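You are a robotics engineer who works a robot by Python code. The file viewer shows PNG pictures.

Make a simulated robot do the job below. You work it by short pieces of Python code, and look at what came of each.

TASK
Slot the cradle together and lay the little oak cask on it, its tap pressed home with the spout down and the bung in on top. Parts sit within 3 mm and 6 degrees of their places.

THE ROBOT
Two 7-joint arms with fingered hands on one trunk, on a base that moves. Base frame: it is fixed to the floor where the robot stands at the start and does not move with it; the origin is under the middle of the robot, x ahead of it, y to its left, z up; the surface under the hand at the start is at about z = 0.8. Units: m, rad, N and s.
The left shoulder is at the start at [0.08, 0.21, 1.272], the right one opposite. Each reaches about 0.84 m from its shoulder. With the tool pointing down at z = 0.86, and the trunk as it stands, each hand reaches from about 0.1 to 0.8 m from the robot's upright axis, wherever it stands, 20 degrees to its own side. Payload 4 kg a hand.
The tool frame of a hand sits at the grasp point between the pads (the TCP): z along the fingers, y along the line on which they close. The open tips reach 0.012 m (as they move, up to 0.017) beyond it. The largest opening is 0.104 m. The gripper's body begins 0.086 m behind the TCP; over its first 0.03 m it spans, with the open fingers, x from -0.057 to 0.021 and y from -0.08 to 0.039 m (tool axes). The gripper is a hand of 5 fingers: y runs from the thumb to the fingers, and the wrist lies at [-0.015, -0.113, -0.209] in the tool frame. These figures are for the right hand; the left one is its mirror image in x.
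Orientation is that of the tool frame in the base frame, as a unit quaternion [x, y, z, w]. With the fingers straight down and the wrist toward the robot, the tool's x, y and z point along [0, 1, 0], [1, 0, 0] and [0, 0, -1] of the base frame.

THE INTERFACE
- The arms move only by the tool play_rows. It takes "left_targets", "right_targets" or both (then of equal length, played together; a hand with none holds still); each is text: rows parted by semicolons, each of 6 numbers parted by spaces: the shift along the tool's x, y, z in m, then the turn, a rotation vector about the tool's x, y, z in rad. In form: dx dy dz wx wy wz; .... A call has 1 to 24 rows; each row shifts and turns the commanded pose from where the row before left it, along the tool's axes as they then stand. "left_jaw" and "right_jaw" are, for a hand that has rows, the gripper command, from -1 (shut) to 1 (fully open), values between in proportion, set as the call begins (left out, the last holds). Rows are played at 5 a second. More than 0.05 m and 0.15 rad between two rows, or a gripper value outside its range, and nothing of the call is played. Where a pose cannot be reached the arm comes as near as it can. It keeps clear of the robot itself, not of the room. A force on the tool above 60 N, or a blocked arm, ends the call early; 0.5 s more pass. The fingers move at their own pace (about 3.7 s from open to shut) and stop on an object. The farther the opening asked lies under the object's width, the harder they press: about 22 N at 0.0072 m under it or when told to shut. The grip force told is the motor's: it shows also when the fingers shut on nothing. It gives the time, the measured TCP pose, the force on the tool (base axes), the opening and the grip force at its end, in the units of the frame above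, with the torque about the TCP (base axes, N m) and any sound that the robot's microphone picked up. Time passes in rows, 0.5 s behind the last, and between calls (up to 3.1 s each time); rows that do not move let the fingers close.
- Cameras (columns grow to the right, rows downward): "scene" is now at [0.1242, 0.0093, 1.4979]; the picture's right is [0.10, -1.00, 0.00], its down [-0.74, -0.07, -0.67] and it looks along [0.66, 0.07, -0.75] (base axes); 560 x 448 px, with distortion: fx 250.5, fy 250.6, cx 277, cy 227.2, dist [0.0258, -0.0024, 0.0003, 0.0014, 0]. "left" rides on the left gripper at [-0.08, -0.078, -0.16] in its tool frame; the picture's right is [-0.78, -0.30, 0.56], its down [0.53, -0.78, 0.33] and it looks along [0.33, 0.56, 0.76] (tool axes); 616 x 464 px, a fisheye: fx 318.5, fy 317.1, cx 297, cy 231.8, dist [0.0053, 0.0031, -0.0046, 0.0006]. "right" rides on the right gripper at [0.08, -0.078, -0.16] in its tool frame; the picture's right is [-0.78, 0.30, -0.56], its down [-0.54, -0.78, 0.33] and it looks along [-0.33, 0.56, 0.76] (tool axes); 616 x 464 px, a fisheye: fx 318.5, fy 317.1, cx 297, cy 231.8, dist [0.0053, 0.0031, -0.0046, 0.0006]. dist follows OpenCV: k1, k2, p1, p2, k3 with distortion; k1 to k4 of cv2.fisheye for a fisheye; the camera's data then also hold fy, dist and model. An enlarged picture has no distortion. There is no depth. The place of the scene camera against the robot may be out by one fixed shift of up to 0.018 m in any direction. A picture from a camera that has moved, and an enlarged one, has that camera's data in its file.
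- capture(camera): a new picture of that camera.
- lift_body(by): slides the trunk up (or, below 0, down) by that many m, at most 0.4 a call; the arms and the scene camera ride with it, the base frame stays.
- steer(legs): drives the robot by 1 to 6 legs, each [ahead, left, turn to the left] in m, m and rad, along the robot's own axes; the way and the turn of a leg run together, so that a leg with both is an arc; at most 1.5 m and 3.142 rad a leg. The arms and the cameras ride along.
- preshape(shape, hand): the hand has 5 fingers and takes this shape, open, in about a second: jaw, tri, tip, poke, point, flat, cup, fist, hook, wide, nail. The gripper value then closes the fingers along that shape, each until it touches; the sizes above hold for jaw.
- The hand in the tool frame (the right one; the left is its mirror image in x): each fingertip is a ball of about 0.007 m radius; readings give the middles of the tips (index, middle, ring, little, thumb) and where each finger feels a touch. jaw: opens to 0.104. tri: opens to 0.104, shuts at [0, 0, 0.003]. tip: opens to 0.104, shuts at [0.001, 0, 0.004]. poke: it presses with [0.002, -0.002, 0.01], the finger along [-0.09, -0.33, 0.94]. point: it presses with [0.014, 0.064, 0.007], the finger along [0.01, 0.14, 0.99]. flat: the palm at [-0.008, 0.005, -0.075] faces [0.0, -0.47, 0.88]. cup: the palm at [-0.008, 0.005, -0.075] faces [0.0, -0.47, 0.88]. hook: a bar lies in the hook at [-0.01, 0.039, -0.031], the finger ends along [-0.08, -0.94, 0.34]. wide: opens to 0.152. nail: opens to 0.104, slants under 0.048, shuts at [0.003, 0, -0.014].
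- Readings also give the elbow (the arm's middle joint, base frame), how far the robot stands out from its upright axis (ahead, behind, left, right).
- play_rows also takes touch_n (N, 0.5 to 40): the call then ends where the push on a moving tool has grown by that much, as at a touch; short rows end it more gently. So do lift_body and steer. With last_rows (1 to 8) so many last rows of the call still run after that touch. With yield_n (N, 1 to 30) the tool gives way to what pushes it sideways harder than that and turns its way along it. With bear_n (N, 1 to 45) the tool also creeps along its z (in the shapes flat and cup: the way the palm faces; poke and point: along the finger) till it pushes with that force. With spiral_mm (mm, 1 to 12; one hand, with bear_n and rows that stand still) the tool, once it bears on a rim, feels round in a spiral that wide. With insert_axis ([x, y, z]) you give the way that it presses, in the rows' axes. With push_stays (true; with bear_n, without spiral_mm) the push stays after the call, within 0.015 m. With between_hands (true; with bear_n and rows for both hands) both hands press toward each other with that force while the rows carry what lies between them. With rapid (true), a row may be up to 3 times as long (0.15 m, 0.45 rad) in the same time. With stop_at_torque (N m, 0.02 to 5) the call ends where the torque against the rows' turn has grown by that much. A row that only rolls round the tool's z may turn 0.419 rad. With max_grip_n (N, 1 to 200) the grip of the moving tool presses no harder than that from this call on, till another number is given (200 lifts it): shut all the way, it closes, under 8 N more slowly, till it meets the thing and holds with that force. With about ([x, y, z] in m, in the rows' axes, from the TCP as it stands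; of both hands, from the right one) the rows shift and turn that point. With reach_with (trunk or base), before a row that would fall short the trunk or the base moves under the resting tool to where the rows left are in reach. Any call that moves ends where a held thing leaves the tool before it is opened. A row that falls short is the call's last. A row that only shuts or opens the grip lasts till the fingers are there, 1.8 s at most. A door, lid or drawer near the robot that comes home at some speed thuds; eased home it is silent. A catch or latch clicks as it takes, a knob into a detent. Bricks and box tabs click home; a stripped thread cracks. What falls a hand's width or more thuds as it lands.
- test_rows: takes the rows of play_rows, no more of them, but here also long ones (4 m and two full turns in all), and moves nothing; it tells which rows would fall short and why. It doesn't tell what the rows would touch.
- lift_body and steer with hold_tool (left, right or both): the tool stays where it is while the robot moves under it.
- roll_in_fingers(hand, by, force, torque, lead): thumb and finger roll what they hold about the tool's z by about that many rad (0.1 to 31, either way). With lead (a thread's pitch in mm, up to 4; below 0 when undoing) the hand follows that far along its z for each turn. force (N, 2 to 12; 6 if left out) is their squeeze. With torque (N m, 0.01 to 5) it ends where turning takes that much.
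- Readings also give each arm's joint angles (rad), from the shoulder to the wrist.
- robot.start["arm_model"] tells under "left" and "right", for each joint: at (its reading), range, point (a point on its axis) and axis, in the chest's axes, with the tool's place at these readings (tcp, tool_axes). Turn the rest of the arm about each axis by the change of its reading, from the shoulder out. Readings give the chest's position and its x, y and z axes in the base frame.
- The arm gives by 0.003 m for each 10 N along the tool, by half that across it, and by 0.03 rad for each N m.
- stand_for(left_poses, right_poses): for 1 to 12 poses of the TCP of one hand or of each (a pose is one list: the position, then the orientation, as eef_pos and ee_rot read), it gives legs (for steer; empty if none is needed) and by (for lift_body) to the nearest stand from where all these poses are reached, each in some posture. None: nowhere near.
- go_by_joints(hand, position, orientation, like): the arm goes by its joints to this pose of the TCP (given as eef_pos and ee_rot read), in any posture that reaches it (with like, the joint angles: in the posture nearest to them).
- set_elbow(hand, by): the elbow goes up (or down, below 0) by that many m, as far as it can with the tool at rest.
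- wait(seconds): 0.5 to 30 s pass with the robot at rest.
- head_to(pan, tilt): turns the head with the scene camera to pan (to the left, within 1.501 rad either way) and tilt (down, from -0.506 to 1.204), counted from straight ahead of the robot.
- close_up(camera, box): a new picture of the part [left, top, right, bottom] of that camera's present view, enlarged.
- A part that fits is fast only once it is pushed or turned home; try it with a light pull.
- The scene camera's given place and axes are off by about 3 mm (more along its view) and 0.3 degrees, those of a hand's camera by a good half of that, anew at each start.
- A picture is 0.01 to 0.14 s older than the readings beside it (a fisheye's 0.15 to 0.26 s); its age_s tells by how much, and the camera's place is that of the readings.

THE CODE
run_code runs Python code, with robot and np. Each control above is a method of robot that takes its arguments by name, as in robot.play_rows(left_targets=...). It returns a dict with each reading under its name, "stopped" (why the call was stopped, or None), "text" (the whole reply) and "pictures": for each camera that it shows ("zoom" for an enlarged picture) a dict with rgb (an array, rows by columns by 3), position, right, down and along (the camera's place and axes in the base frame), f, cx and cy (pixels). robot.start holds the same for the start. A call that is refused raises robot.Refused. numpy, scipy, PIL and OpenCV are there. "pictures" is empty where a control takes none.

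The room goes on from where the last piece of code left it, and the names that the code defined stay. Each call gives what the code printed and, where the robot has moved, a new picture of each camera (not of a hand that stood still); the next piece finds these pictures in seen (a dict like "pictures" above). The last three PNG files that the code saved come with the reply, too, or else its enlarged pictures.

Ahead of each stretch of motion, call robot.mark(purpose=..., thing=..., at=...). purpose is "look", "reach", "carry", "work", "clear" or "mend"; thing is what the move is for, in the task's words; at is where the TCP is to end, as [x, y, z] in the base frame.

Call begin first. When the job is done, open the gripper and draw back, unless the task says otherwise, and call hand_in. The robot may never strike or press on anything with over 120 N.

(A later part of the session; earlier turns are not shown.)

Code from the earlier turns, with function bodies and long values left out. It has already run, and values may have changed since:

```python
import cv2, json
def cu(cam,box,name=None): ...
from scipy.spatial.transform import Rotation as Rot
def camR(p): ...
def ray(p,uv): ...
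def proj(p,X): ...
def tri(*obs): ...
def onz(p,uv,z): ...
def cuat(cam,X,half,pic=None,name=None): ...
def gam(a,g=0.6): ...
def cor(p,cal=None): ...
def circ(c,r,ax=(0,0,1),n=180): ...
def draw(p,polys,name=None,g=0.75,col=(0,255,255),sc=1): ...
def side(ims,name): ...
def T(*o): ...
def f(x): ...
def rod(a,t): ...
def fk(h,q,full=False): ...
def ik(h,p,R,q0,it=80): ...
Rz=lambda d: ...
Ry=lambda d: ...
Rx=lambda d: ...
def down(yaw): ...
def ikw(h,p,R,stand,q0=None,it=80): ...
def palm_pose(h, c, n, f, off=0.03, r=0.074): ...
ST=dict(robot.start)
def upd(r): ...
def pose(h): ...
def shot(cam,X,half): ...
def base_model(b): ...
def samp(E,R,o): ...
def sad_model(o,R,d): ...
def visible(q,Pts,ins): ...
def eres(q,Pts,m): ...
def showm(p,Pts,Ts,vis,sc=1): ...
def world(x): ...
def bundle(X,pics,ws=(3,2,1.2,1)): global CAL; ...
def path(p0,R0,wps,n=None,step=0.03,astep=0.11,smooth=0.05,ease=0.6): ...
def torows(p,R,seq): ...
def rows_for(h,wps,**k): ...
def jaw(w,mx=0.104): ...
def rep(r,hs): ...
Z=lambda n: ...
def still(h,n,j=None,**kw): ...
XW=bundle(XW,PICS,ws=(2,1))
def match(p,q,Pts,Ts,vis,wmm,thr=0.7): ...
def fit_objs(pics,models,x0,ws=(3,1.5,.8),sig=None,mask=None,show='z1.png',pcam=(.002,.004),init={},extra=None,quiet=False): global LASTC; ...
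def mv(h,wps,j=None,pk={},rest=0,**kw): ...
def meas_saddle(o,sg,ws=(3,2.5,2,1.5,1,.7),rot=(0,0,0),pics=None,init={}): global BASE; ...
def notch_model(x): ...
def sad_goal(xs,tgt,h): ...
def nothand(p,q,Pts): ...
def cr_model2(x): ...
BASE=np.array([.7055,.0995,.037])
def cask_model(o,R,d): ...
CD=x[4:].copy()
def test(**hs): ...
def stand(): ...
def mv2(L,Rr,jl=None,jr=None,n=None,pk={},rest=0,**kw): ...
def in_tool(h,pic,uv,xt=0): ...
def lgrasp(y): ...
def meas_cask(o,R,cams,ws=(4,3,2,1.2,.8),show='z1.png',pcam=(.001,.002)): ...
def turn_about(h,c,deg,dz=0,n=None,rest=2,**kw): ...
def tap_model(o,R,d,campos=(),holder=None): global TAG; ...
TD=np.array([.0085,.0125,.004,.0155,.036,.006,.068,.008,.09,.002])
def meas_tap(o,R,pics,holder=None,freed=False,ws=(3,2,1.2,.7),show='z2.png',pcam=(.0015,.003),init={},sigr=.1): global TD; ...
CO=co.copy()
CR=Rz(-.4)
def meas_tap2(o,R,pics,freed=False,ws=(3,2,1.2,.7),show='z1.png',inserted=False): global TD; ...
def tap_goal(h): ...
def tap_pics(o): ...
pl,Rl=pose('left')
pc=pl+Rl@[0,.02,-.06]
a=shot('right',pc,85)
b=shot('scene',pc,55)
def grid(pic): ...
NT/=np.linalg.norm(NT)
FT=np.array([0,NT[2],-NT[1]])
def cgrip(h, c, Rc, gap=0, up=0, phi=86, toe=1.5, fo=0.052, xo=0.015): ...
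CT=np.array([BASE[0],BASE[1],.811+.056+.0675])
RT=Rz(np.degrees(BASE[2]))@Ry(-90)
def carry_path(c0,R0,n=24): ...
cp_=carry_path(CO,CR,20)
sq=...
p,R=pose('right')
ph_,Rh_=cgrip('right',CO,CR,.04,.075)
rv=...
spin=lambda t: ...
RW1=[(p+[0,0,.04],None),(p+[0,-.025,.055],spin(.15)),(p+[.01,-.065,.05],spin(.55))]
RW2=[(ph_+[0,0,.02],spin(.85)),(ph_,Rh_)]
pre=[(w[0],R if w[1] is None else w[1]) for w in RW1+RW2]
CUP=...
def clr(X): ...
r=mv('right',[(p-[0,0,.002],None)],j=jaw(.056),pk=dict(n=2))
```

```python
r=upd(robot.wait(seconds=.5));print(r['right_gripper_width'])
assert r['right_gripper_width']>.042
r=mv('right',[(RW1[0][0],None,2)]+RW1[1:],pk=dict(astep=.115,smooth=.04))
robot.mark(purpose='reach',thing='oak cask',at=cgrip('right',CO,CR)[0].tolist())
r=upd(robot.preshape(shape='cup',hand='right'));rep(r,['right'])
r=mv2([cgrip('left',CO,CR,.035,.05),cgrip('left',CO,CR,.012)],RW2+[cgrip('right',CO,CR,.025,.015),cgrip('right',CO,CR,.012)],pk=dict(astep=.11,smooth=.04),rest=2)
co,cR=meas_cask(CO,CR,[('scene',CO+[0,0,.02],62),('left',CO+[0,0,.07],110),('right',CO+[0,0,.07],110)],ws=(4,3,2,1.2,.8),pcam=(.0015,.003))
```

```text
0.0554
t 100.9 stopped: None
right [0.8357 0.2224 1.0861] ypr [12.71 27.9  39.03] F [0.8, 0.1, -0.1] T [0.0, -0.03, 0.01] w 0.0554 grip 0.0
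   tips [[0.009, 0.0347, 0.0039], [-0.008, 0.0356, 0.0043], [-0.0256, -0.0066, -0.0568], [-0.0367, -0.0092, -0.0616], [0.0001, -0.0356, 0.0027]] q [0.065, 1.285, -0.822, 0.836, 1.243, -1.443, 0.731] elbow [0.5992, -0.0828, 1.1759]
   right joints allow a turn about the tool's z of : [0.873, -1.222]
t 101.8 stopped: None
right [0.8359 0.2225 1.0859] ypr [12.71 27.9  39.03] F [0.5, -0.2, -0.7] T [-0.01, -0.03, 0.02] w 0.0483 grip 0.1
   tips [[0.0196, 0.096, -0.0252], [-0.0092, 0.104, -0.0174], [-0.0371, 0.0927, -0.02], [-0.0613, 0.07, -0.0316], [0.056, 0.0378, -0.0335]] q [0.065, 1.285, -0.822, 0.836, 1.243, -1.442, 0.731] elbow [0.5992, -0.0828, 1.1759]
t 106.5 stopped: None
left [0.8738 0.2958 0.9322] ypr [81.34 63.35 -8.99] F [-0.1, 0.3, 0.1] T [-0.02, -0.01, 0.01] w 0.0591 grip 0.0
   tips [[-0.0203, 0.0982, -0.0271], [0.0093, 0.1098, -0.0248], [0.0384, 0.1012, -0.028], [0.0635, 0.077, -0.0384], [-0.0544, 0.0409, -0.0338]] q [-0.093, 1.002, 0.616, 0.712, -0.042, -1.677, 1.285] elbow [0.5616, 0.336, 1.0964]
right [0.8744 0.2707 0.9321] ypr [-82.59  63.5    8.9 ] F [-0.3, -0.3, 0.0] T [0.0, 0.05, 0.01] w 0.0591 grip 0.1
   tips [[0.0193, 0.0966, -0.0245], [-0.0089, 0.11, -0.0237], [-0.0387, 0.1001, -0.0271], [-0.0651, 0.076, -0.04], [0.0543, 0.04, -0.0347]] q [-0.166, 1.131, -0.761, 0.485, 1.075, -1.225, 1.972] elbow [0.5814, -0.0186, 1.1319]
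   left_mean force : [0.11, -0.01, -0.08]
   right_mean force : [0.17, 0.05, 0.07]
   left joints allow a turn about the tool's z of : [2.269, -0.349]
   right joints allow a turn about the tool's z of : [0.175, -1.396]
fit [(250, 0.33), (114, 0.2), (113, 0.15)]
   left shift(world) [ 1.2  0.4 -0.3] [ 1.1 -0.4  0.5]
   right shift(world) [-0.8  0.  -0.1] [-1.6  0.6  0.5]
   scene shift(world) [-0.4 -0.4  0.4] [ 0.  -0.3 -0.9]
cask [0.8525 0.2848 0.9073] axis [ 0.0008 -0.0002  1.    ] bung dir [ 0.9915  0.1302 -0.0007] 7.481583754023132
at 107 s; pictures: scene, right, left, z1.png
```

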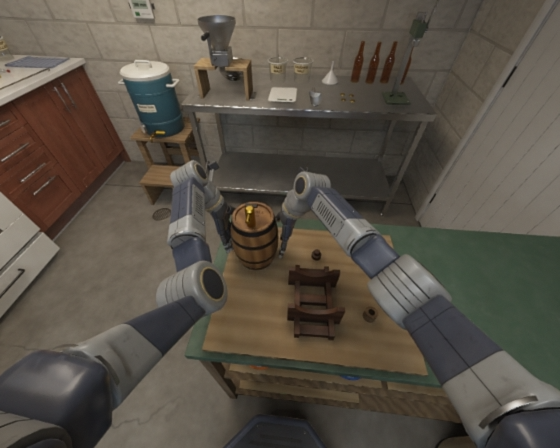

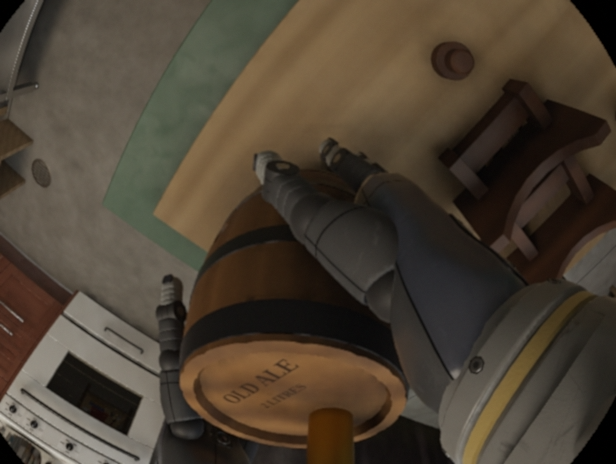

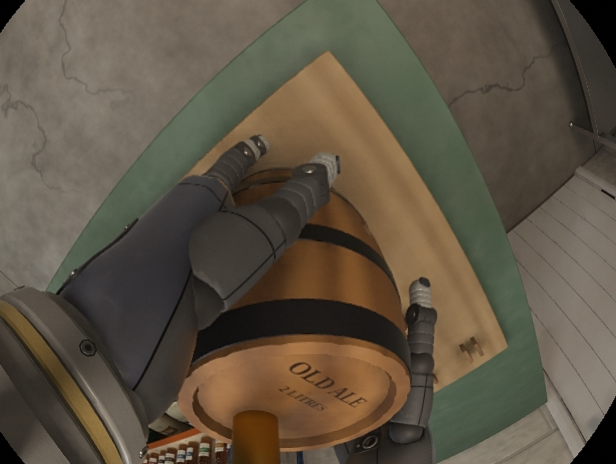

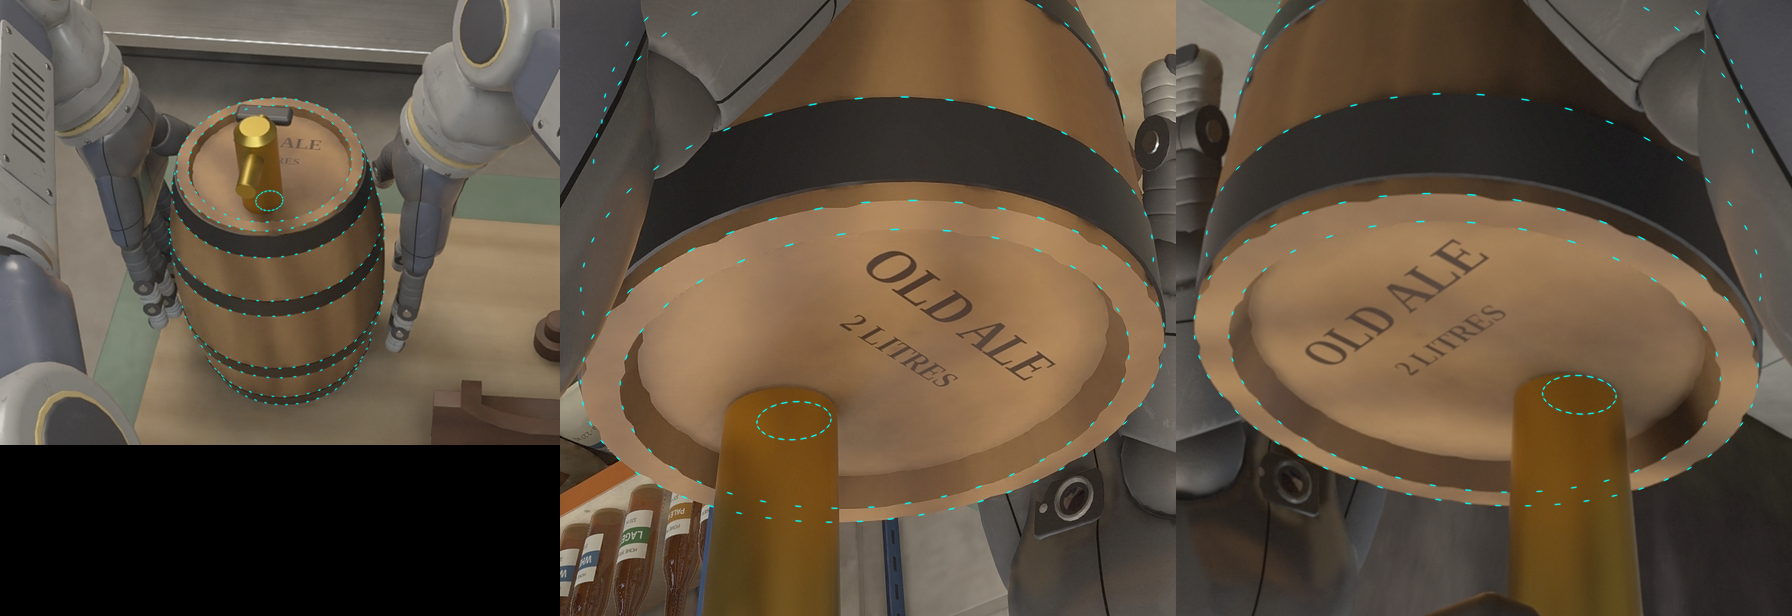

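```python
def both(seq,c0,R0,force,rest=0,**kw):
    # seq: poses of the held cask; rows for both hands about its middle
    a={}
    for h in ('left','right'):
        p,R=pose(h);rel=R0.T@R
        a[h+'_targets']='; '.join(([torows(c0,R,[(c,Rc@rel) for c,Rc in seq])] if seq else [])+([Z(rest)] if rest else []))
    p,R=pose('right')
    r=upd(robot.play_rows(**a,about=(R.T@(c0-p)).tolist(),between_hands=True,bear_n=force,**kw));rep(r,['left','right']);return r
def cop(r,c,Rc):
    for h in ('left','right'):
        p,R=pose(h);F=np.array(r.get(h+'_mean force',r[h+'_contact_force']));Tq=np.array(r[h+'_torque'])+np.cross(p-c,F)
        print(h,'F',Rc.T@F,'T about centre',Rc.T@Tq,'touch',[None if t is None else ((R@np.array(t)+p-c)@Rc).round(3).tolist() for t in r.get(h+'_touch',[])])
r=mv2([cgrip('left',CO,CR,.006)],[cgrip('right',CO,CR,.006)],n=3,touch_n=2)
r=both([],CO,CR,8,rest=8)
cop(r,CO,CR)
```

```text
t 107.6 stopped: None
left [0.8735 0.2922 0.9301] ypr [82.12 62.81 -8.72] F [-0.6, -0.9, 0.7] T [0.02, -0.03, -0.02] w 0.0591 grip 0.1
   tips [[-0.0203, 0.0982, -0.0271], [0.0093, 0.1098, -0.0248], [0.0384, 0.1012, -0.028], [0.0635, 0.077, -0.0384], [-0.0544, 0.0409, -0.0338]] q [-0.106, 0.995, 0.614, 0.723, -0.047, -1.674, 1.304] elbow [0.558, 0.3326, 1.0977]
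right [0.8715 0.2791 0.9311] ypr [-82.74  62.99   8.76] F [-0.4, -0.2, 0.1] T [-0.02, -0.04, 0.0] w 0.0591 grip 0.1
   tips [[0.0193, 0.0966, -0.0245], [-0.0089, 0.11, -0.0237], [-0.0387, 0.1001, -0.0271], [-0.0651, 0.076, -0.04], [0.0543, 0.04, -0.0347]] q [-0.188, 1.14, -0.761, 0.463, 1.068, -1.218, 1.983] elbow [0.5816, -0.0128, 1.1356]
   left joints allow a turn about the tool's z of : [2.269, -0.349]
   right joints allow a turn about the tool's z of : [0.175, -1.396]
t 109.7 stopped: None
left [0.8721 0.2798 0.9294] ypr [82.26 62.31 -8.57] F [-0.1, 4.2, -0.5] T [0.23, 0.02, -0.12] w 0.0591 grip 0.1
   tips [[-0.0203, 0.0982, -0.0271], [0.0093, 0.1098, -0.0248], [0.0375, 0.1012, -0.0289], [0.0635, 0.077, -0.0384], [-0.0544, 0.0409, -0.0338]] q [-0.14, 0.984, 0.611, 0.749, -0.049, -1.674, 1.325] elbow [0.5521, 0.3264, 1.0935]
right [0.8715 0.2755 0.9304] ypr [-82.92  62.85   8.5 ] F [0.5, -1.0, -0.5] T [-0.05, 0.01, 0.03] w 0.0591 grip 0.1
   tips [[0.0181, 0.0967, -0.0261], [-0.0089, 0.11, -0.0237], [-0.0376, 0.1024, -0.0295], [-0.0651, 0.076, -0.04], [0.0543, 0.04, -0.0347]] q [-0.18, 1.134, -0.759, 0.475, 1.061, -1.227, 1.981] elbow [0.5803, -0.0148, 1.1341]
   left_mean force : [-0.1, 4.16, -0.71]
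   left_touch : [None, [0.0115, 0.0672, -0.0439], [0.0343, 0.0803, -0.0352], None, [-0.0242, -0.0018, -0.0587]]
   right_mean force : [-0.28, -1.94, -0.19]
   right_touch : [None, None, [-0.0339, 0.083, -0.033], None, [0.0251, -0.0025, -0.0588]]
   left joints allow a turn about the tool's z of : [2.269, -0.349]
   right joints allow a turn about the tool's z of : [0.175, -1.396]
left F [-0.129   4.1592 -0.71  ] T about centre [ 0.14    0.0329 -0.0377] touch [None, [0.011, 0.065, -0.018], [-0.011, 0.063, -0.035], None, [0.042, 0.047, 0.053]]
right F [-0.2664 -1.9419 -0.19  ] T about centre [-0.0028  0.0071 -0.01  ] touch [None, None, [-0.011, -0.076, -0.038], None, [0.042, -0.06, 0.054]]
at 110 s; pictures: scene, right, left
```

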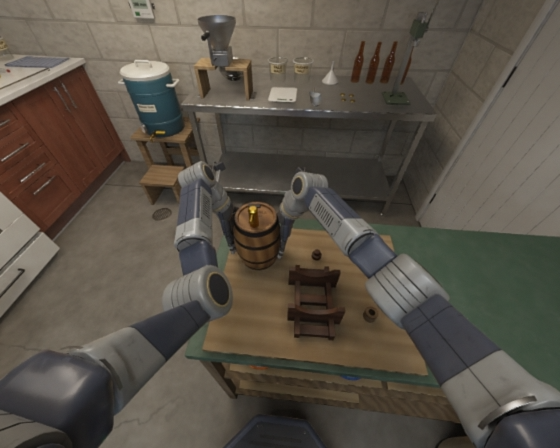

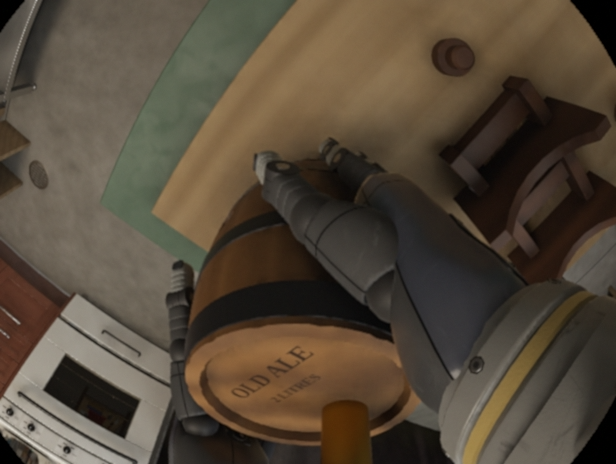

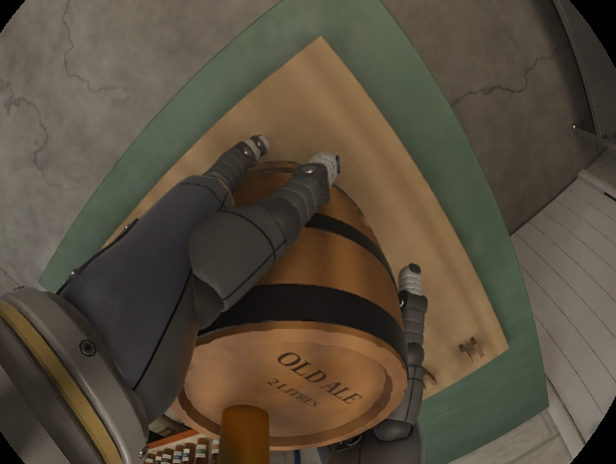

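```python
print(r['text'])
def meas_ct(o,R,cams,ws=(5,4,3,2,1.2,.8),show='z1.png',base=False,pcam=(.001,.002)):
    global BASE,LASTP
    pics=[shot(*c) if isinstance(c,tuple) else c for c in cams];LASTP=pics
    cps=[cor(p)['position'] for p in pics]
    for i,p in enumerate(pics):p['i']=i
    def mod(x):
        Rn=Rot.from_rotvec(x[3:6]).as_matrix()@R
        c=cask_model(x[:3],Rn,CD);t=tap_model(x[:3]+Rn@[-CD[9],0,CD[8]+.062],Rn@Rz(180.5),TD,cps)
        ms=[t,c]
        if base:
            b=base_model(np.r_[x[6:9],XW[3:10]]);ms.append((b[0],b[1],[b[2]]))
            for sg in (-1,1):
                s=sad_model(np.array([x[6]+sg*.055*np.cos(x[8]),x[7]+sg*.055*np.sin(x[8]),XW[3]]),Rz(np.degrees(x[8])),XW[16:24]);ms.append((s[0],s[1],[s[2]]))
        return np.vstack([m[0] for m in ms]),np.vstack([m[1] for m in ms]),sum([m[2] for m in ms],[])
    mk=lambda p,q,Pts:np.r_[(TAG==-1)|(TAG==p['i']),np.ones(len(Pts)-len(TAG),bool)]&~handocc(q,Pts)
    x=fit_objs(pics,mod,np.r_[o,0,0,0,BASE if base else []],ws=ws,pcam=pcam,mask=mk,sig=np.r_[.01,.01,.01,.1,.1,.1,[.003,.003,.03] if base else []],show=show)
    Rn=Rot.from_rotvec(x[3:6]).as_matrix()@R
    print('cask',x[:3],'axis',Rn[:,2],'bung dir',Rn[:,0])
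    if base:BASE=x[6:9].copy();print('base',BASE[:2],np.degrees(BASE[2]))
    return x[:3],Rn
def handocc(q,Pts):
    # points hidden behind a rough ball model of both hands
    o=q['position'];d=Pts-o;L=np.linalg.norm(d,axis=1);d=d/L[:,None];occ=np.zeros(len(Pts),bool)
    for h in ('left','right'):
        p,R=pose(h);m=1 if h=='right' else -1;tips=np.array(ST[h+'_fingertips']);B=[]
        for xx,tp_ in zip((.01,-.008,-.026,-.044),tips[:4]):
            kn=np.array([m*xx,.03,-.08])
            B+=[(kn+(tp_-kn)*t,.013) for t in np.linspace(0,1,8)]+[(kn-FT*t,.017) for t in np.linspace(0,.09,7)]
        th=np.array([m*.008,-.025,-.085]);B+=[(th+(tips[4]-th)*t,.017-.006*t) for t in np.linspace(0,1,9)]
        B+=[(np.array([-m*.015,-.113,-.209])*t+(1-t)*np.array([-m*.015,-.06,-.14]),.04) for t in np.linspace(0,1,4)]
        for c,rad in B:
            c=R@c+p-o;t=d@c
            occ|=(t>0)&(t<L)&(c@c-t**2<rad**2)
    return occ
r=upd(robot.wait(seconds=.5));rep(r,['left','right'])
co,cR=meas_ct(CO+[0,-.004,.002],Rx(2.3)@CR,[('scene',CO+[0,0,.03],58),('left',CO+[0,0,.07],110),('right',CO+[0,0,.07],110)])
cop(r,co,cR)
```

```text
clock: 109.7
left_eef_pos: [0.8721, 0.2798, 0.9294]
left_ee_rot: [0.019, 0.854, -0.519, 0.029]
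left_contact_force: [-0.1, 4.2, -0.5]
left_mean force: [-0.1, 4.16, -0.71]
left_torque: [0.23, 0.02, -0.12]
left_gripper_width: 0.0591
left_finger_force: 0.1
left_shape: cup
left_fingertips: [[-0.0203, 0.0982, -0.0271], [0.0093, 0.1098, -0.0248], [0.0375, 0.1012, -0.0289], [0.0635, 0.077, -0.0384], [-0.0544, 0.0409, -0.0338]]
left_touch: [-, [0.0115, 0.0672, -0.0439], [0.0343, 0.0803, -0.0352], -, [-0.0242, -0.0018, -0.0587]]
left_joint angles: [-0.14, 0.984, 0.611, 0.749, -0.049, -1.674, 1.325]
left_elbow: [0.5521, 0.3264, 1.0935]
right_eef_pos: [0.8715, 0.2755, 0.9304]
right_ee_rot: [0.852, 0.014, 0.031, -0.523]
right_contact_force: [0.5, -1.0, -0.5]
right_mean force: [-0.28, -1.94, -0.19]
right_torque: [-0.05, 0.01, 0.03]
right_gripper_width: 0.0591
right_finger_force: 0.1
right_shape: cup
right_fingertips: [[0.0181, 0.0967, -0.0261], [-0.0089, 0.11, -0.0237], [-0.0376, 0.1024, -0.0295], [-0.0651, 0.076, -0.04], [0.0543, 0.04, -0.0347]]
right_touch: [-, -, [-0.0339, 0.083, -0.033], -, [0.0251, -0.0025, -0.0588]]
right_joint angles: [-0.18, 1.134, -0.759, 0.475, 1.061, -1.227, 1.981]
right_elbow: [0.5803, -0.0148, 1.1341]
left joints allow a turn about the tool's z of: [2.269, -0.349]
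right joints allow a turn about the tool's z of: [0.175, -1.396]
trunk travel left (down, up): [-0.648, 0.192]
robot x, y, heading: [0.235, 0.1613, -0.001]
stands out: [0.703, 0.27, 0.306, 0.284]
chest position: [0.2412, 0.1615, 1.2725]
chest axes: [[1.0, -0.0001, -0.0037], [0.0001, 1.0, -0.001], [0.0037, 0.001, 1.0]]
head pan, tilt: [0.098, 0.84]
t 110.2 stopped: None
left [0.8719 0.2783 0.9327] ypr [82.24 62.41 -8.6 ] F [0.8, 2.9, 0.6] T [0.16, 0.0, -0.05] w 0.0591 grip 0.1
   tips [[-0.0203, 0.0982, -0.0271], [0.0093, 0.1098, -0.0248], [0.0387, 0.1027, -0.0309], [0.0635, 0.077, -0.0384], [-0.0541, 0.0403, -0.0346]] q [-0.14, 0.984, 0.611, 0.749, -0.047, -1.674, 1.328] elbow [0.5524, 0.3216, 1.0925]
right [0.8716 0.2753 0.9303] ypr [-82.87  63.     8.54] F [0.1, -2.6, -0.2] T [-0.1, -0.01, 0.05] w 0.0591 grip 0.0
   tips [[0.0181, 0.0967, -0.0261], [-0.0089, 0.11, -0.0237], [-0.0383, 0.1011, -0.0296], [-0.0651, 0.076, -0.04], [0.0543, 0.04, -0.0347]] q [-0.18, 1.134, -0.757, 0.475, 1.061, -1.225, 1.983] elbow [0.5826, -0.0169, 1.1344]
   left_mean force : [-0.04, 4.63, -0.22]
   left_touch : [None, [0.0125, 0.0684, -0.0449], [0.034, 0.0786, -0.0378], None, [-0.0255, -0.0022, -0.0601]]
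   right_mean force : [0.17, -1.04, -0.18]
   right_touch : [None, None, [-0.0352, 0.0813, -0.033], None, None]
fit [(312, 0.29), (96, 0.15), (112, 0.14)]
   left shift(world) [ 0.8 -0.3  0.1] [0.8 0.8 0.8]
   right shift(world) [-0.5  0.2  0.1] [-0.3  1.4  0.1]
   scene shift(world) [-0.4  0.1 -0.2] [-0.4 -1.   0.1]
cask [0.8531 0.2778 0.9071] axis [0.0006 0.0008 1.    ] bung dir [ 1.      0.0027 -0.0006]
left F [-0.0275  4.6303 -0.2164] T about centre [0.0412 0.003  0.0373] touch [None, [0.01, 0.072, -0.015], [-0.011, 0.07, -0.029], None, [0.042, 0.053, 0.057]]
right F [ 0.1673 -1.0403 -0.1807] T about centre [-0.0754 -0.0025  0.0311] touch [None, None, [-0.013, -0.068, -0.037], None, None]
at 110 s; pictures: scene, z1.png
```

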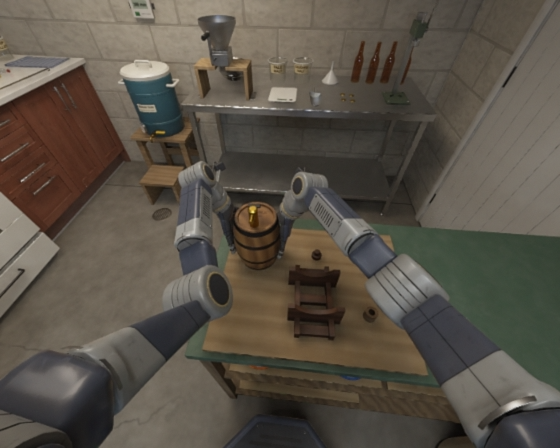

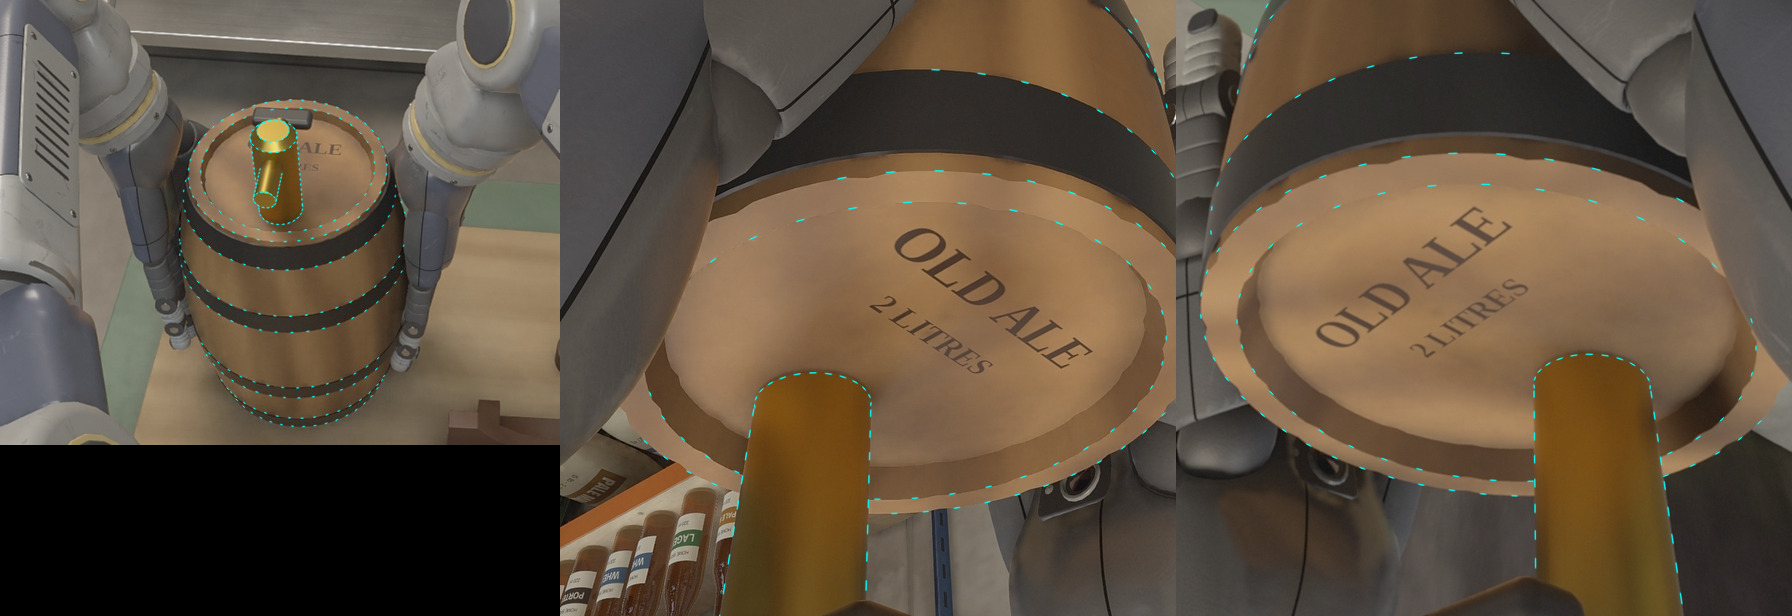

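```python
CO=co.copy();CR=Rz(.1)
def squeeze(c,Rc,dl,dr,toe=0,n=4,rest=3,**kw):
    W=[]
    for h,sg,d in (('left',-1,dl),('right',1,dr)):
        p,R=pose(h);piv=c+Rc@[0,-sg*.07,0];dR=Rc@Rx(sg*toe)@Rc.T
        W.append([(piv+dR@(p-piv)+Rc@[0,sg*d,0],dR@R)])
    return mv2(*W,n=n,rest=rest,**kw)
r=squeeze(CO,CR,.006,.009,toe=1.5)
cop(r,CO,CR)
```

```text
t 112.1 stopped: None
left [0.872  0.2784 0.9332] ypr [81.35 63.44 -9.4 ] F [2.0, 10.4, -1.9] T [0.48, 0.02, -0.27] w 0.0591 grip 0.1
   tips [[-0.0203, 0.0982, -0.0271], [0.0093, 0.1106, -0.0257], [0.0384, 0.1022, -0.0313], [0.0635, 0.077, -0.0384], [-0.0524, 0.041, -0.034]] q [-0.14, 0.984, 0.621, 0.752, -0.037, -1.679, 1.319] elbow [0.5524, 0.3216, 1.0925]
right [0.8733 0.2797 0.931 ] ypr [-82.47  63.91   9.03] F [1.3, -8.8, -0.5] T [-0.34, 0.07, 0.14] w 0.0591 grip 0.0
   tips [[0.0181, 0.0967, -0.0261], [-0.0085, 0.1112, -0.0253], [-0.0386, 0.1034, -0.032], [-0.0651, 0.076, -0.04], [0.0539, 0.0405, -0.0352]] q [-0.188, 1.136, -0.745, 0.461, 1.07, -1.216, 1.967] elbow [0.5835, -0.0151, 1.134]
   left_mean force : [2.43, 9.05, -0.27]
   left_touch : [None, [0.0109, 0.0696, -0.0459], [0.0351, 0.0807, -0.0382], None, [-0.0238, -0.0041, -0.0608]]
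   right_mean force : [1.27, -7.67, 0.15]
   right_touch : [None, [-0.0104, 0.0947, -0.0315], [-0.0363, 0.098, -0.0287], None, [0.0239, -0.0024, -0.0621]]
   left joints allow a turn about the tool's z of : [2.269, -0.349]
   right joints allow a turn about the tool's z of : [0.175, -1.396]
left F [ 2.4458  9.0457 -0.27  ] T about centre [ 0.2435  0.0882 -0.1   ] touch [None, [0.012, 0.073, -0.017], [-0.012, 0.071, -0.032], None, [0.041, 0.053, 0.058]]
right F [ 1.2566 -7.6722  0.15  ] T about centre [-0.156   0.0976 -0.0177] touch [None, [0.014, -0.068, -0.048], [-0.012, -0.066, -0.054], None, [0.041, -0.053, 0.055]]
at 112 s; pictures: scene, right
```

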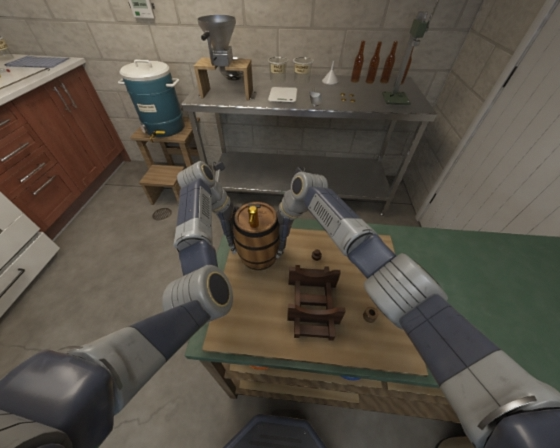

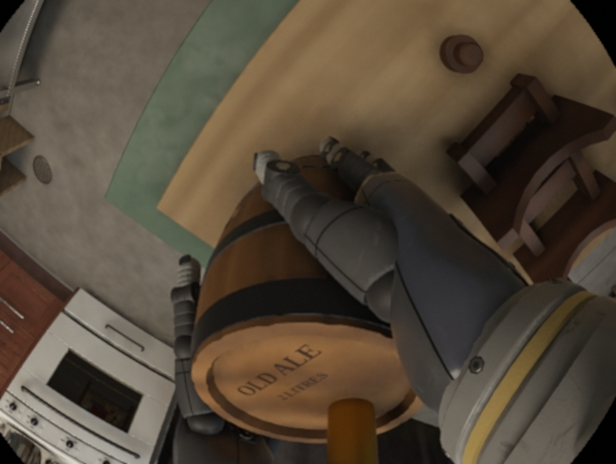

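```python
r=squeeze(CO,CR,.0075,.0085,toe=.5)
co,cR=meas_ct(CO,CR,[('scene',CO+[0,0,.03],58),('left',CO+[0,0,.07],110),('right',CO+[0,0,.07],110)])
cop(r,co,cR)
```

```text
t 114.0 stopped: None
left [0.8718 0.2758 0.9326] ypr [82.06 62.72 -8.61] F [0.5, 20.7, -1.7] T [0.91, 0.09, -0.36] w 0.0591 grip 0.1
   tips [[-0.0203, 0.0982, -0.0271], [0.0094, 0.1106, -0.0238], [0.0397, 0.102, -0.0297], [0.0635, 0.077, -0.0384], [-0.0538, 0.0407, -0.0341]] q [-0.145, 0.986, 0.616, 0.75, -0.044, -1.676, 1.328] elbow [0.554, 0.3255, 1.0949]
right [0.8742 0.2803 0.9286] ypr [-83.26  62.87   8.15] F [0.6, -19.2, -0.8] T [-0.82, 0.12, 0.36] w 0.0584 grip 0.0
   tips [[0.0189, 0.0975, -0.0268], [-0.0082, 0.1102, -0.0239], [-0.0377, 0.1015, -0.0298], [-0.0651, 0.076, -0.04], [0.0527, 0.0408, -0.0351]] q [-0.201, 1.147, -0.747, 0.442, 1.059, -1.22, 1.974] elbow [0.5817, -0.0099, 1.1385]
   left_mean force : [1.34, 19.97, -1.73]
   left_touch : [None, [0.0123, 0.0687, -0.0473], [0.0347, 0.0808, -0.039], None, [-0.023, -0.0053, -0.0632]]
   right_mean force : [1.64, -19.81, 0.24]
   right_touch : [None, [-0.0108, 0.0929, -0.0308], [-0.0368, 0.0965, -0.0296], None, [0.0226, -0.0054, -0.0638]]
   left joints allow a turn about the tool's z of : [2.269, -0.349]
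   right joints allow a turn about the tool's z of : [0.175, -1.396]
fit [(301, 0.29), (102, 0.15), (94, 0.13)]
   left shift(world) [2.  0.8 0.4] [0.2 1.1 0.8]
   right shift(world) [-1.2 -0.4 -0.4] [-1.5  1.   0.5]
   scene shift(world) [-0.8 -0.3 -0. ] [ 0.3 -0.7 -0.4]
cask [0.8519 0.2773 0.9073] axis [-0.0008 -0.0005  1.    ] bung dir [1.     0.0017 0.0008]
left F [ 1.3732 19.9667 -1.7417] T about centre [0.4071 0.1576 0.0385] touch [None, [0.011, 0.072, -0.015], [-0.011, 0.07, -0.031], None, [0.041, 0.052, 0.06]]
right F [  1.6059 -19.8127   0.2491] T about centre [-0.3965  0.1503 -0.0859] touch [None, [0.015, -0.066, -0.048], [-0.011, -0.067, -0.054], None, [0.042, -0.052, 0.056]]
at 114 s; pictures: scene, z1.png
```

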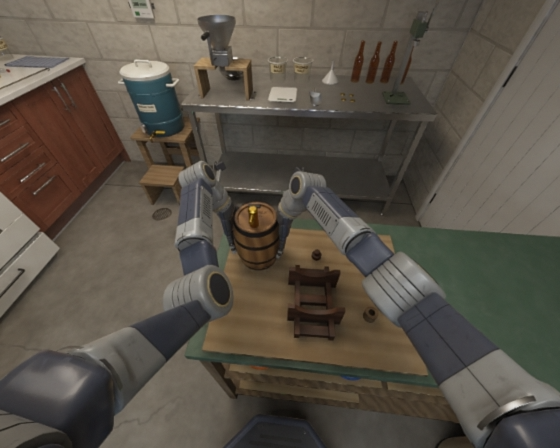

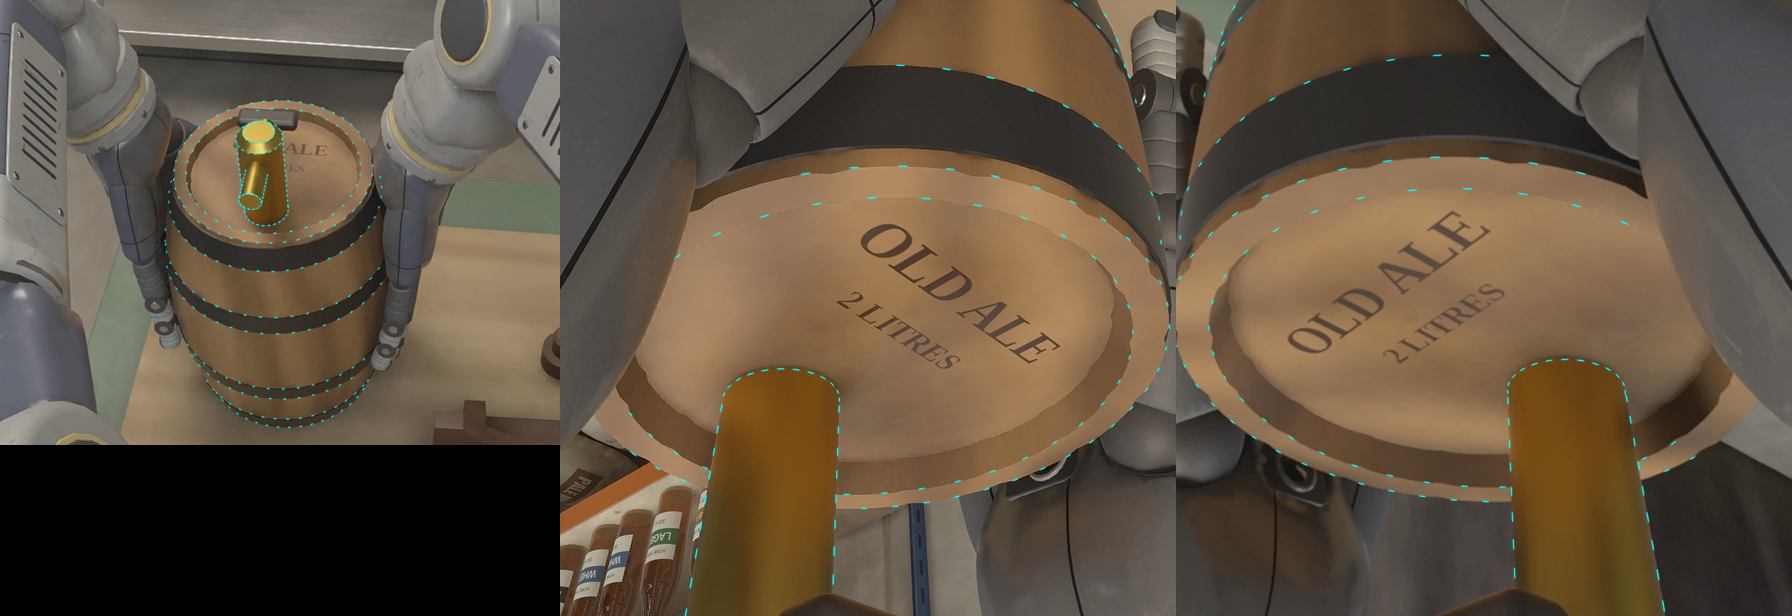

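```python
CO=co.copy()
def adjust(c,Rc,d=(0,0),toe=(0,0),roll=(0,0),piv=(-.011,-.025),n=5,rest=3):
    W=[]
    for i,(h,sg) in enumerate((('left',-1),('right',1))):
        p,R=pose(h);pv=c+Rc@[piv[0],-sg*.07,piv[1]];dR=Rc@Rz(-sg*roll[i])@Rx(sg*toe[i])@Rc.T
        W.append([(pv+dR@(p-pv)+Rc@[0,sg*d[i],0],dR@R)])
    return mv2(*W,n=n,rest=rest)
r=adjust(CO,CR,d=(-.0005,-.0005),toe=(-3.5,-4.5),roll=(6.5,6.5))
co,cR=meas_ct(CO,CR,[('scene',CO+[0,0,.03],58),('left',CO+[0,0,.07],110),('right',CO+[0,0,.07],110)])
cop(r,co,cR)
```

```text
t 116.1 stopped: None
left [0.8791 0.2803 0.9284] ypr [88.67 59.4  -7.89] F [-1.7, 24.7, -3.6] T [0.76, -0.02, -0.71] w 0.0591 grip 0.0
   tips [[-0.0203, 0.0982, -0.0271], [0.0087, 0.108, -0.0223], [0.0364, 0.0995, -0.0266], [0.0641, 0.077, -0.0395], [-0.0536, 0.04, -0.0352]] q [-0.178, 0.963, 0.609, 0.801, -0.089, -1.642, 1.436] elbow [0.5492, 0.3144, 1.0875]
right [0.8802 0.2786 0.9243] ypr [-89.79  59.18   7.11] F [-0.9, -23.7, -1.2] T [-0.21, 0.13, 0.75] w 0.0584 grip 0.1
   tips [[0.0189, 0.0975, -0.0268], [-0.0094, 0.1111, -0.025], [-0.0374, 0.0994, -0.0274], [-0.0651, 0.076, -0.04], [0.0537, 0.0401, -0.0333]] q [-0.229, 1.162, -0.777, 0.426, 1.0, -1.206, 2.114] elbow [0.5817, -0.0016, 1.1418]
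   left_mean force : [-0.53, 23.13, -3.14]
   left_touch : [None, [0.0124, 0.0671, -0.0427], [0.0336, 0.0751, -0.0389], None, None]
   right_mean force : [-1.46, -23.15, -0.84]
   right_touch : [None, None, [-0.0355, 0.094, -0.0267], None, [0.0167, -0.012, -0.0695]]
   left joints allow a turn about the tool's z of : [2.443, -0.524]
   right joints allow a turn about the tool's z of : [0.175, -2.443]
fit [(283, 0.31), (94, 0.16), (87, 0.14)]
   left shift(world) [ 1.5 -0.2  0.4] [0.7 1.3 1.1]
   right shift(world) [-0.7  0.4 -0.1] [-1.5  1.6  0. ]
   scene shift(world) [-0.8 -0.2 -0.3] [ 0.1 -0.8 -0.2]
cask [0.8523 0.2777 0.9071] axis [0.0007 0.0001 1.    ] bung dir [ 1.      0.0072 -0.0007]
left F [-0.3605 23.1335 -3.1381] T about centre [ 0.2594  0.051  -0.0887] touch [None, [0.011, 0.072, -0.016], [-0.01, 0.071, -0.026], None, None]
right F [ -1.627  -23.1387  -0.8432] T about centre [0.1883 0.1269 0.1058] touch [None, None, [-0.011, -0.066, -0.052], None, [0.036, -0.054, 0.064]]
at 116 s; pictures: scene, right, left, z1.png
```

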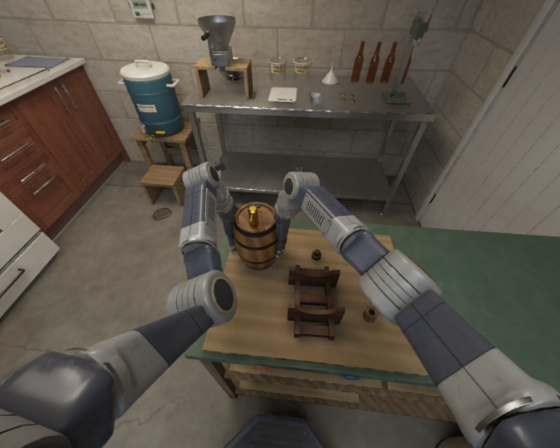

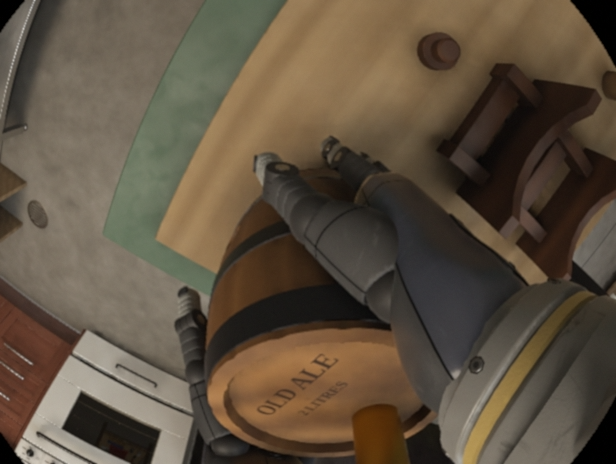

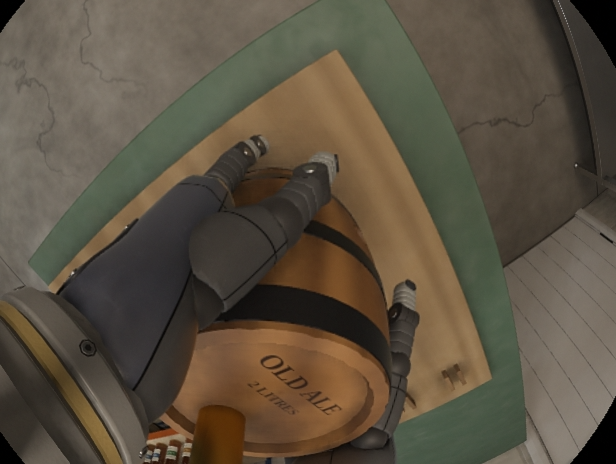

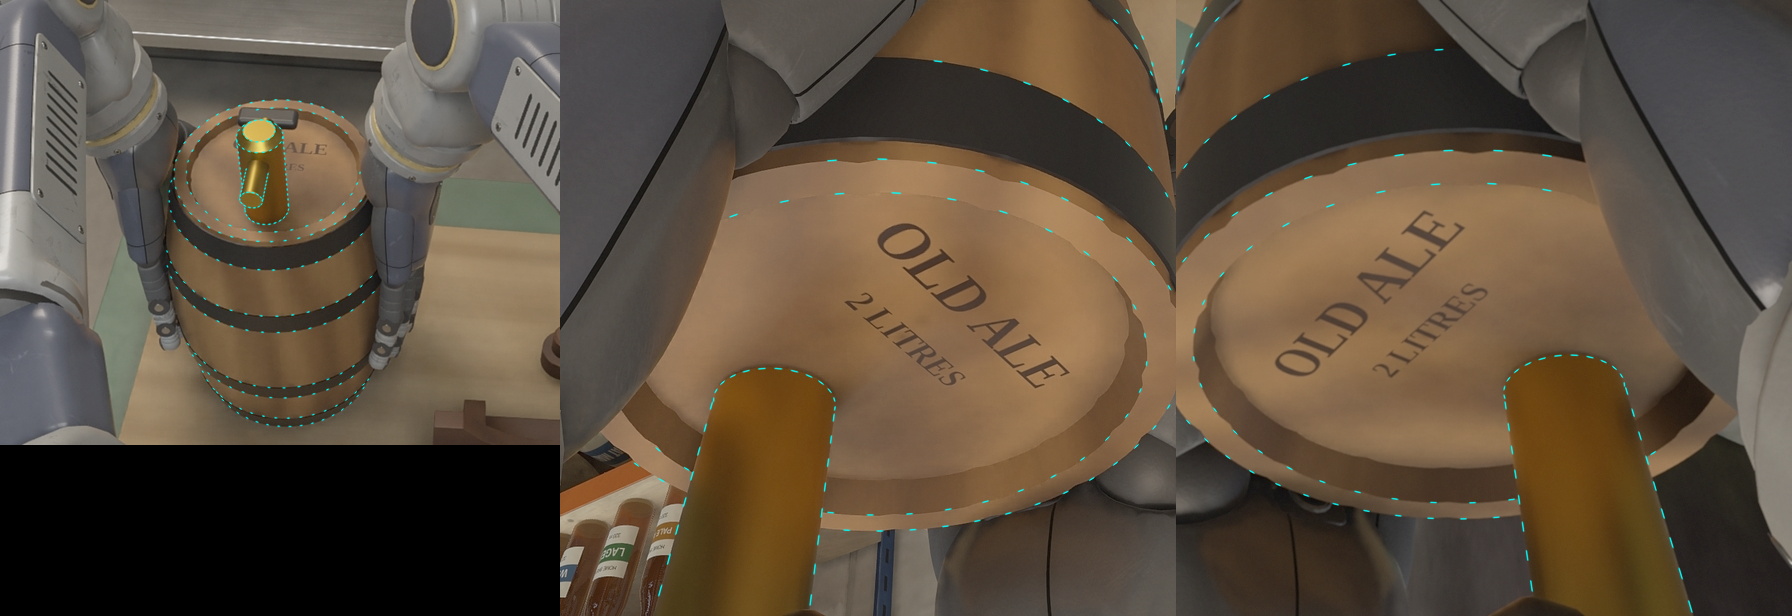

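```python
def cmd_poses():
    out={h:[] for h in ('left','right')}
    for row in ('0 0 0 0 0 0','1.5 0 0 0 0 0','0 1.5 0 0 0 0','0 0 1.5 0 0 0'):
        t=robot.test_rows(left_targets=row,right_targets=row)
        for h in out:
            line=[l for l in t['text'].split('\n') if l.startswith(h+' fingertips')][0]
            out[h].append(np.array(json.loads(line.split('frame):')[1])).mean(0))
    res={}
    for h in out:
        a=np.array(out[h]);u,_,vt=np.linalg.svd((a[1:]-a[0]).T/1.5);R=u@vt
        res[h]=(a[0]-R@np.array(ST[h+'_fingertips']).mean(0),R)
        p,Rm=pose(h);print(h,'cmd-meas mm',((res[h][0]-p)*1000).round(1),'deg',np.degrees(Rot.from_matrix(R@Rm.T).as_rotvec()).round(2),np.linalg.svd((a[1:]-a[0]).T/1.5)[1])
    return res
CM=cmd_poses()
```

```text
left cmd-meas mm [  0.3 -15.2   0.8] deg [-2.04  0.13  0.63] [1.0003 1.     0.9999]
right cmd-meas mm [-0.2 13.   3.3] deg [ 1.45 -0.36 -0.87] [1.0001 1.0001 1.    ]
at 116 s; pictures: scene
```

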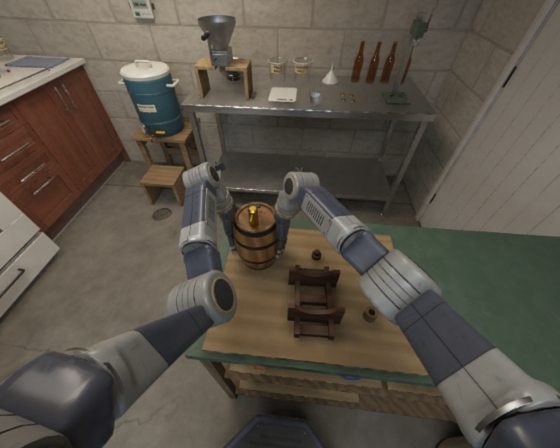

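```python
CO=co.copy();CR=cR.copy()
def rigid(seq,c0,R0,rest=0,toe=(0,0),d=(0,0),dry=False,adj_rows=None,**kw):
    CM=cmd_poses();a={}
    for i,(h,sg) in enumerate((('left',-1),('right',1))):
        p,R=CM[h];pl=R0.T@(p-c0);Rl=R0.T@R;pv=np.array([0,-sg*.07,0]);S=[]
        for k,(c,Rc) in enumerate(seq):
            t=min(1,(k+1)/(adj_rows or len(seq)));dR=Rx(sg*toe[i]*t)
            S.append((c+Rc@(pv+dR@(pl-pv)+[0,sg*d[i]*t,0]),Rc@dR@Rl))
        a[h+'_targets']=torows(p,R,S)+('; '+Z(rest) if rest else '')
    if dry:
        t=robot.test_rows(**a);print(t['text']);return 'every row' in t['text']
    r=upd(robot.play_rows(**a,**kw));rep(r,['left','right']);return r
assert rigid(carry_path(CO,CR,20)+[(CT,RT)],CO,CR,toe=(-2.5,-.7),adj_rows=2,dry=True)
robot.mark(purpose='carry',thing='oak cask',at=(CT+RT@CR.T@(pose('right')[0]-CO)).tolist())
seq=[(CO+[0,0,z],CR) for z in (0,.001,.003,.007,.012,.018)]
r=rigid(seq,CO,CR,toe=(-2.5,-.7),d=(.001,.001),adj_rows=3,rest=3)
co,cR=meas_ct(CO+[0,0,.016],CR,[('scene',CO+[0,0,.045],58),('left',CO+[0,0,.085],110),('right',CO+[0,0,.085],110)])
cop(r,co,cR)
```

```text
left cmd-meas mm [  0.3 -15.2   0.8] deg [-2.04  0.13  0.63] [1.0003 1.     0.9999]
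right cmd-meas mm [-0.2 13.   3.3] deg [ 1.45 -0.36 -0.87] [1.0001 1.0001 1.    ]
every row is in reach
left fingertips at the last pose, as now bent (base frame): [[0.753, 0.164, 0.979], [0.767, 0.162, 0.951], [0.759, 0.159, 0.922], [0.735, 0.155, 0.894], [0.698, 0.142, 1.01]]
right fingertips at the last pose, as now bent (base frame): [[0.758, 0.042, 0.977], [0.773, 0.041, 0.948], [0.764, 0.048, 0.921], [0.738, 0.051, 0.892], [0.702, 0.058, 1.011]]
left cmd-meas mm [  0.3 -15.2   0.8] deg [-2.04  0.13  0.63] [1.0003 1.     0.9999]
right cmd-meas mm [-0.2 13.   3.3] deg [ 1.45 -0.36 -0.87] [1.0001 1.0001 1.    ]
t 118.4 stopped: None
left [0.8809 0.2771 0.9414] ypr [88.78 58.48 -8.04] F [0.7, 25.3, -6.1] T [-0.17, -0.19, -0.74] w 0.0589 grip 0.0
   tips [[-0.0203, 0.0982, -0.0271], [0.0097, 0.1097, -0.0239], [0.038, 0.1005, -0.0284], [0.0641, 0.077, -0.0395], [-0.0534, 0.0408, -0.0348]] q [-0.194, 0.974, 0.599, 0.84, -0.101, -1.677, 1.457] elbow [0.5483, 0.3133, 1.0909]
right [0.8819 0.2778 0.9379] ypr [-89.61  59.49   7.62] F [-1.8, -24.9, -5.3] T [0.24, -0.22, 0.73] w 0.0575 grip 0.1
   tips [[0.0189, 0.0975, -0.0268], [-0.0098, 0.1088, -0.0239], [-0.0374, 0.0994, -0.0274], [-0.0651, 0.076, -0.04], [0.0529, 0.0416, -0.0347]] q [-0.208, 1.164, -0.775, 0.485, 0.988, -1.239, 2.147] elbow [0.5852, -0.0095, 1.1404]
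   left_mean force : [1.42, 25.42, -6.54]
   left_touch : [None, [0.0107, 0.0703, -0.0443], [0.0346, 0.0766, -0.0401], None, [-0.0159, -0.0112, -0.0692]]
   right_mean force : [-1.04, -25.77, -5.23]
   right_touch : [None, None, [-0.0364, 0.0932, -0.0272], None, [0.0157, -0.013, -0.0695]]
   left joints allow a turn about the tool's z of : [2.618, -0.524]
   right joints allow a turn about the tool's z of : [0.175, -2.618]
fit [(279, 0.3), (85, 0.14), (80, 0.15)]
   left shift(world) [1.5 1.  0.4] [-0.5  0.5  0.3]
   right shift(world) [-1.1 -0.4 -0.2] [-1.9  2.4  0.4]
   scene shift(world) [-0.4 -0.5 -0.2] [ 1.2 -1.8 -0.7]
cask [0.8555 0.2775 0.9201] axis [-0.023  -0.0044  0.9997] bung dir [ 0.9997 -0.0058  0.023 ]
left F [ 1.123  25.3974 -6.6839] T about centre [-0.7108  0.0018 -0.078 ] touch [None, [0.009, 0.073, -0.017], [-0.014, 0.07, -0.026], None, [0.034, 0.054, 0.067]]
right F [ -1.0114 -25.7991  -5.09  ] T about centre [ 0.6982 -0.0963  0.0349] touch [None, None, [-0.014, -0.067, -0.051], None, [0.035, -0.054, 0.064]]
at 118 s; pictures: scene, right, left, z1.png
```

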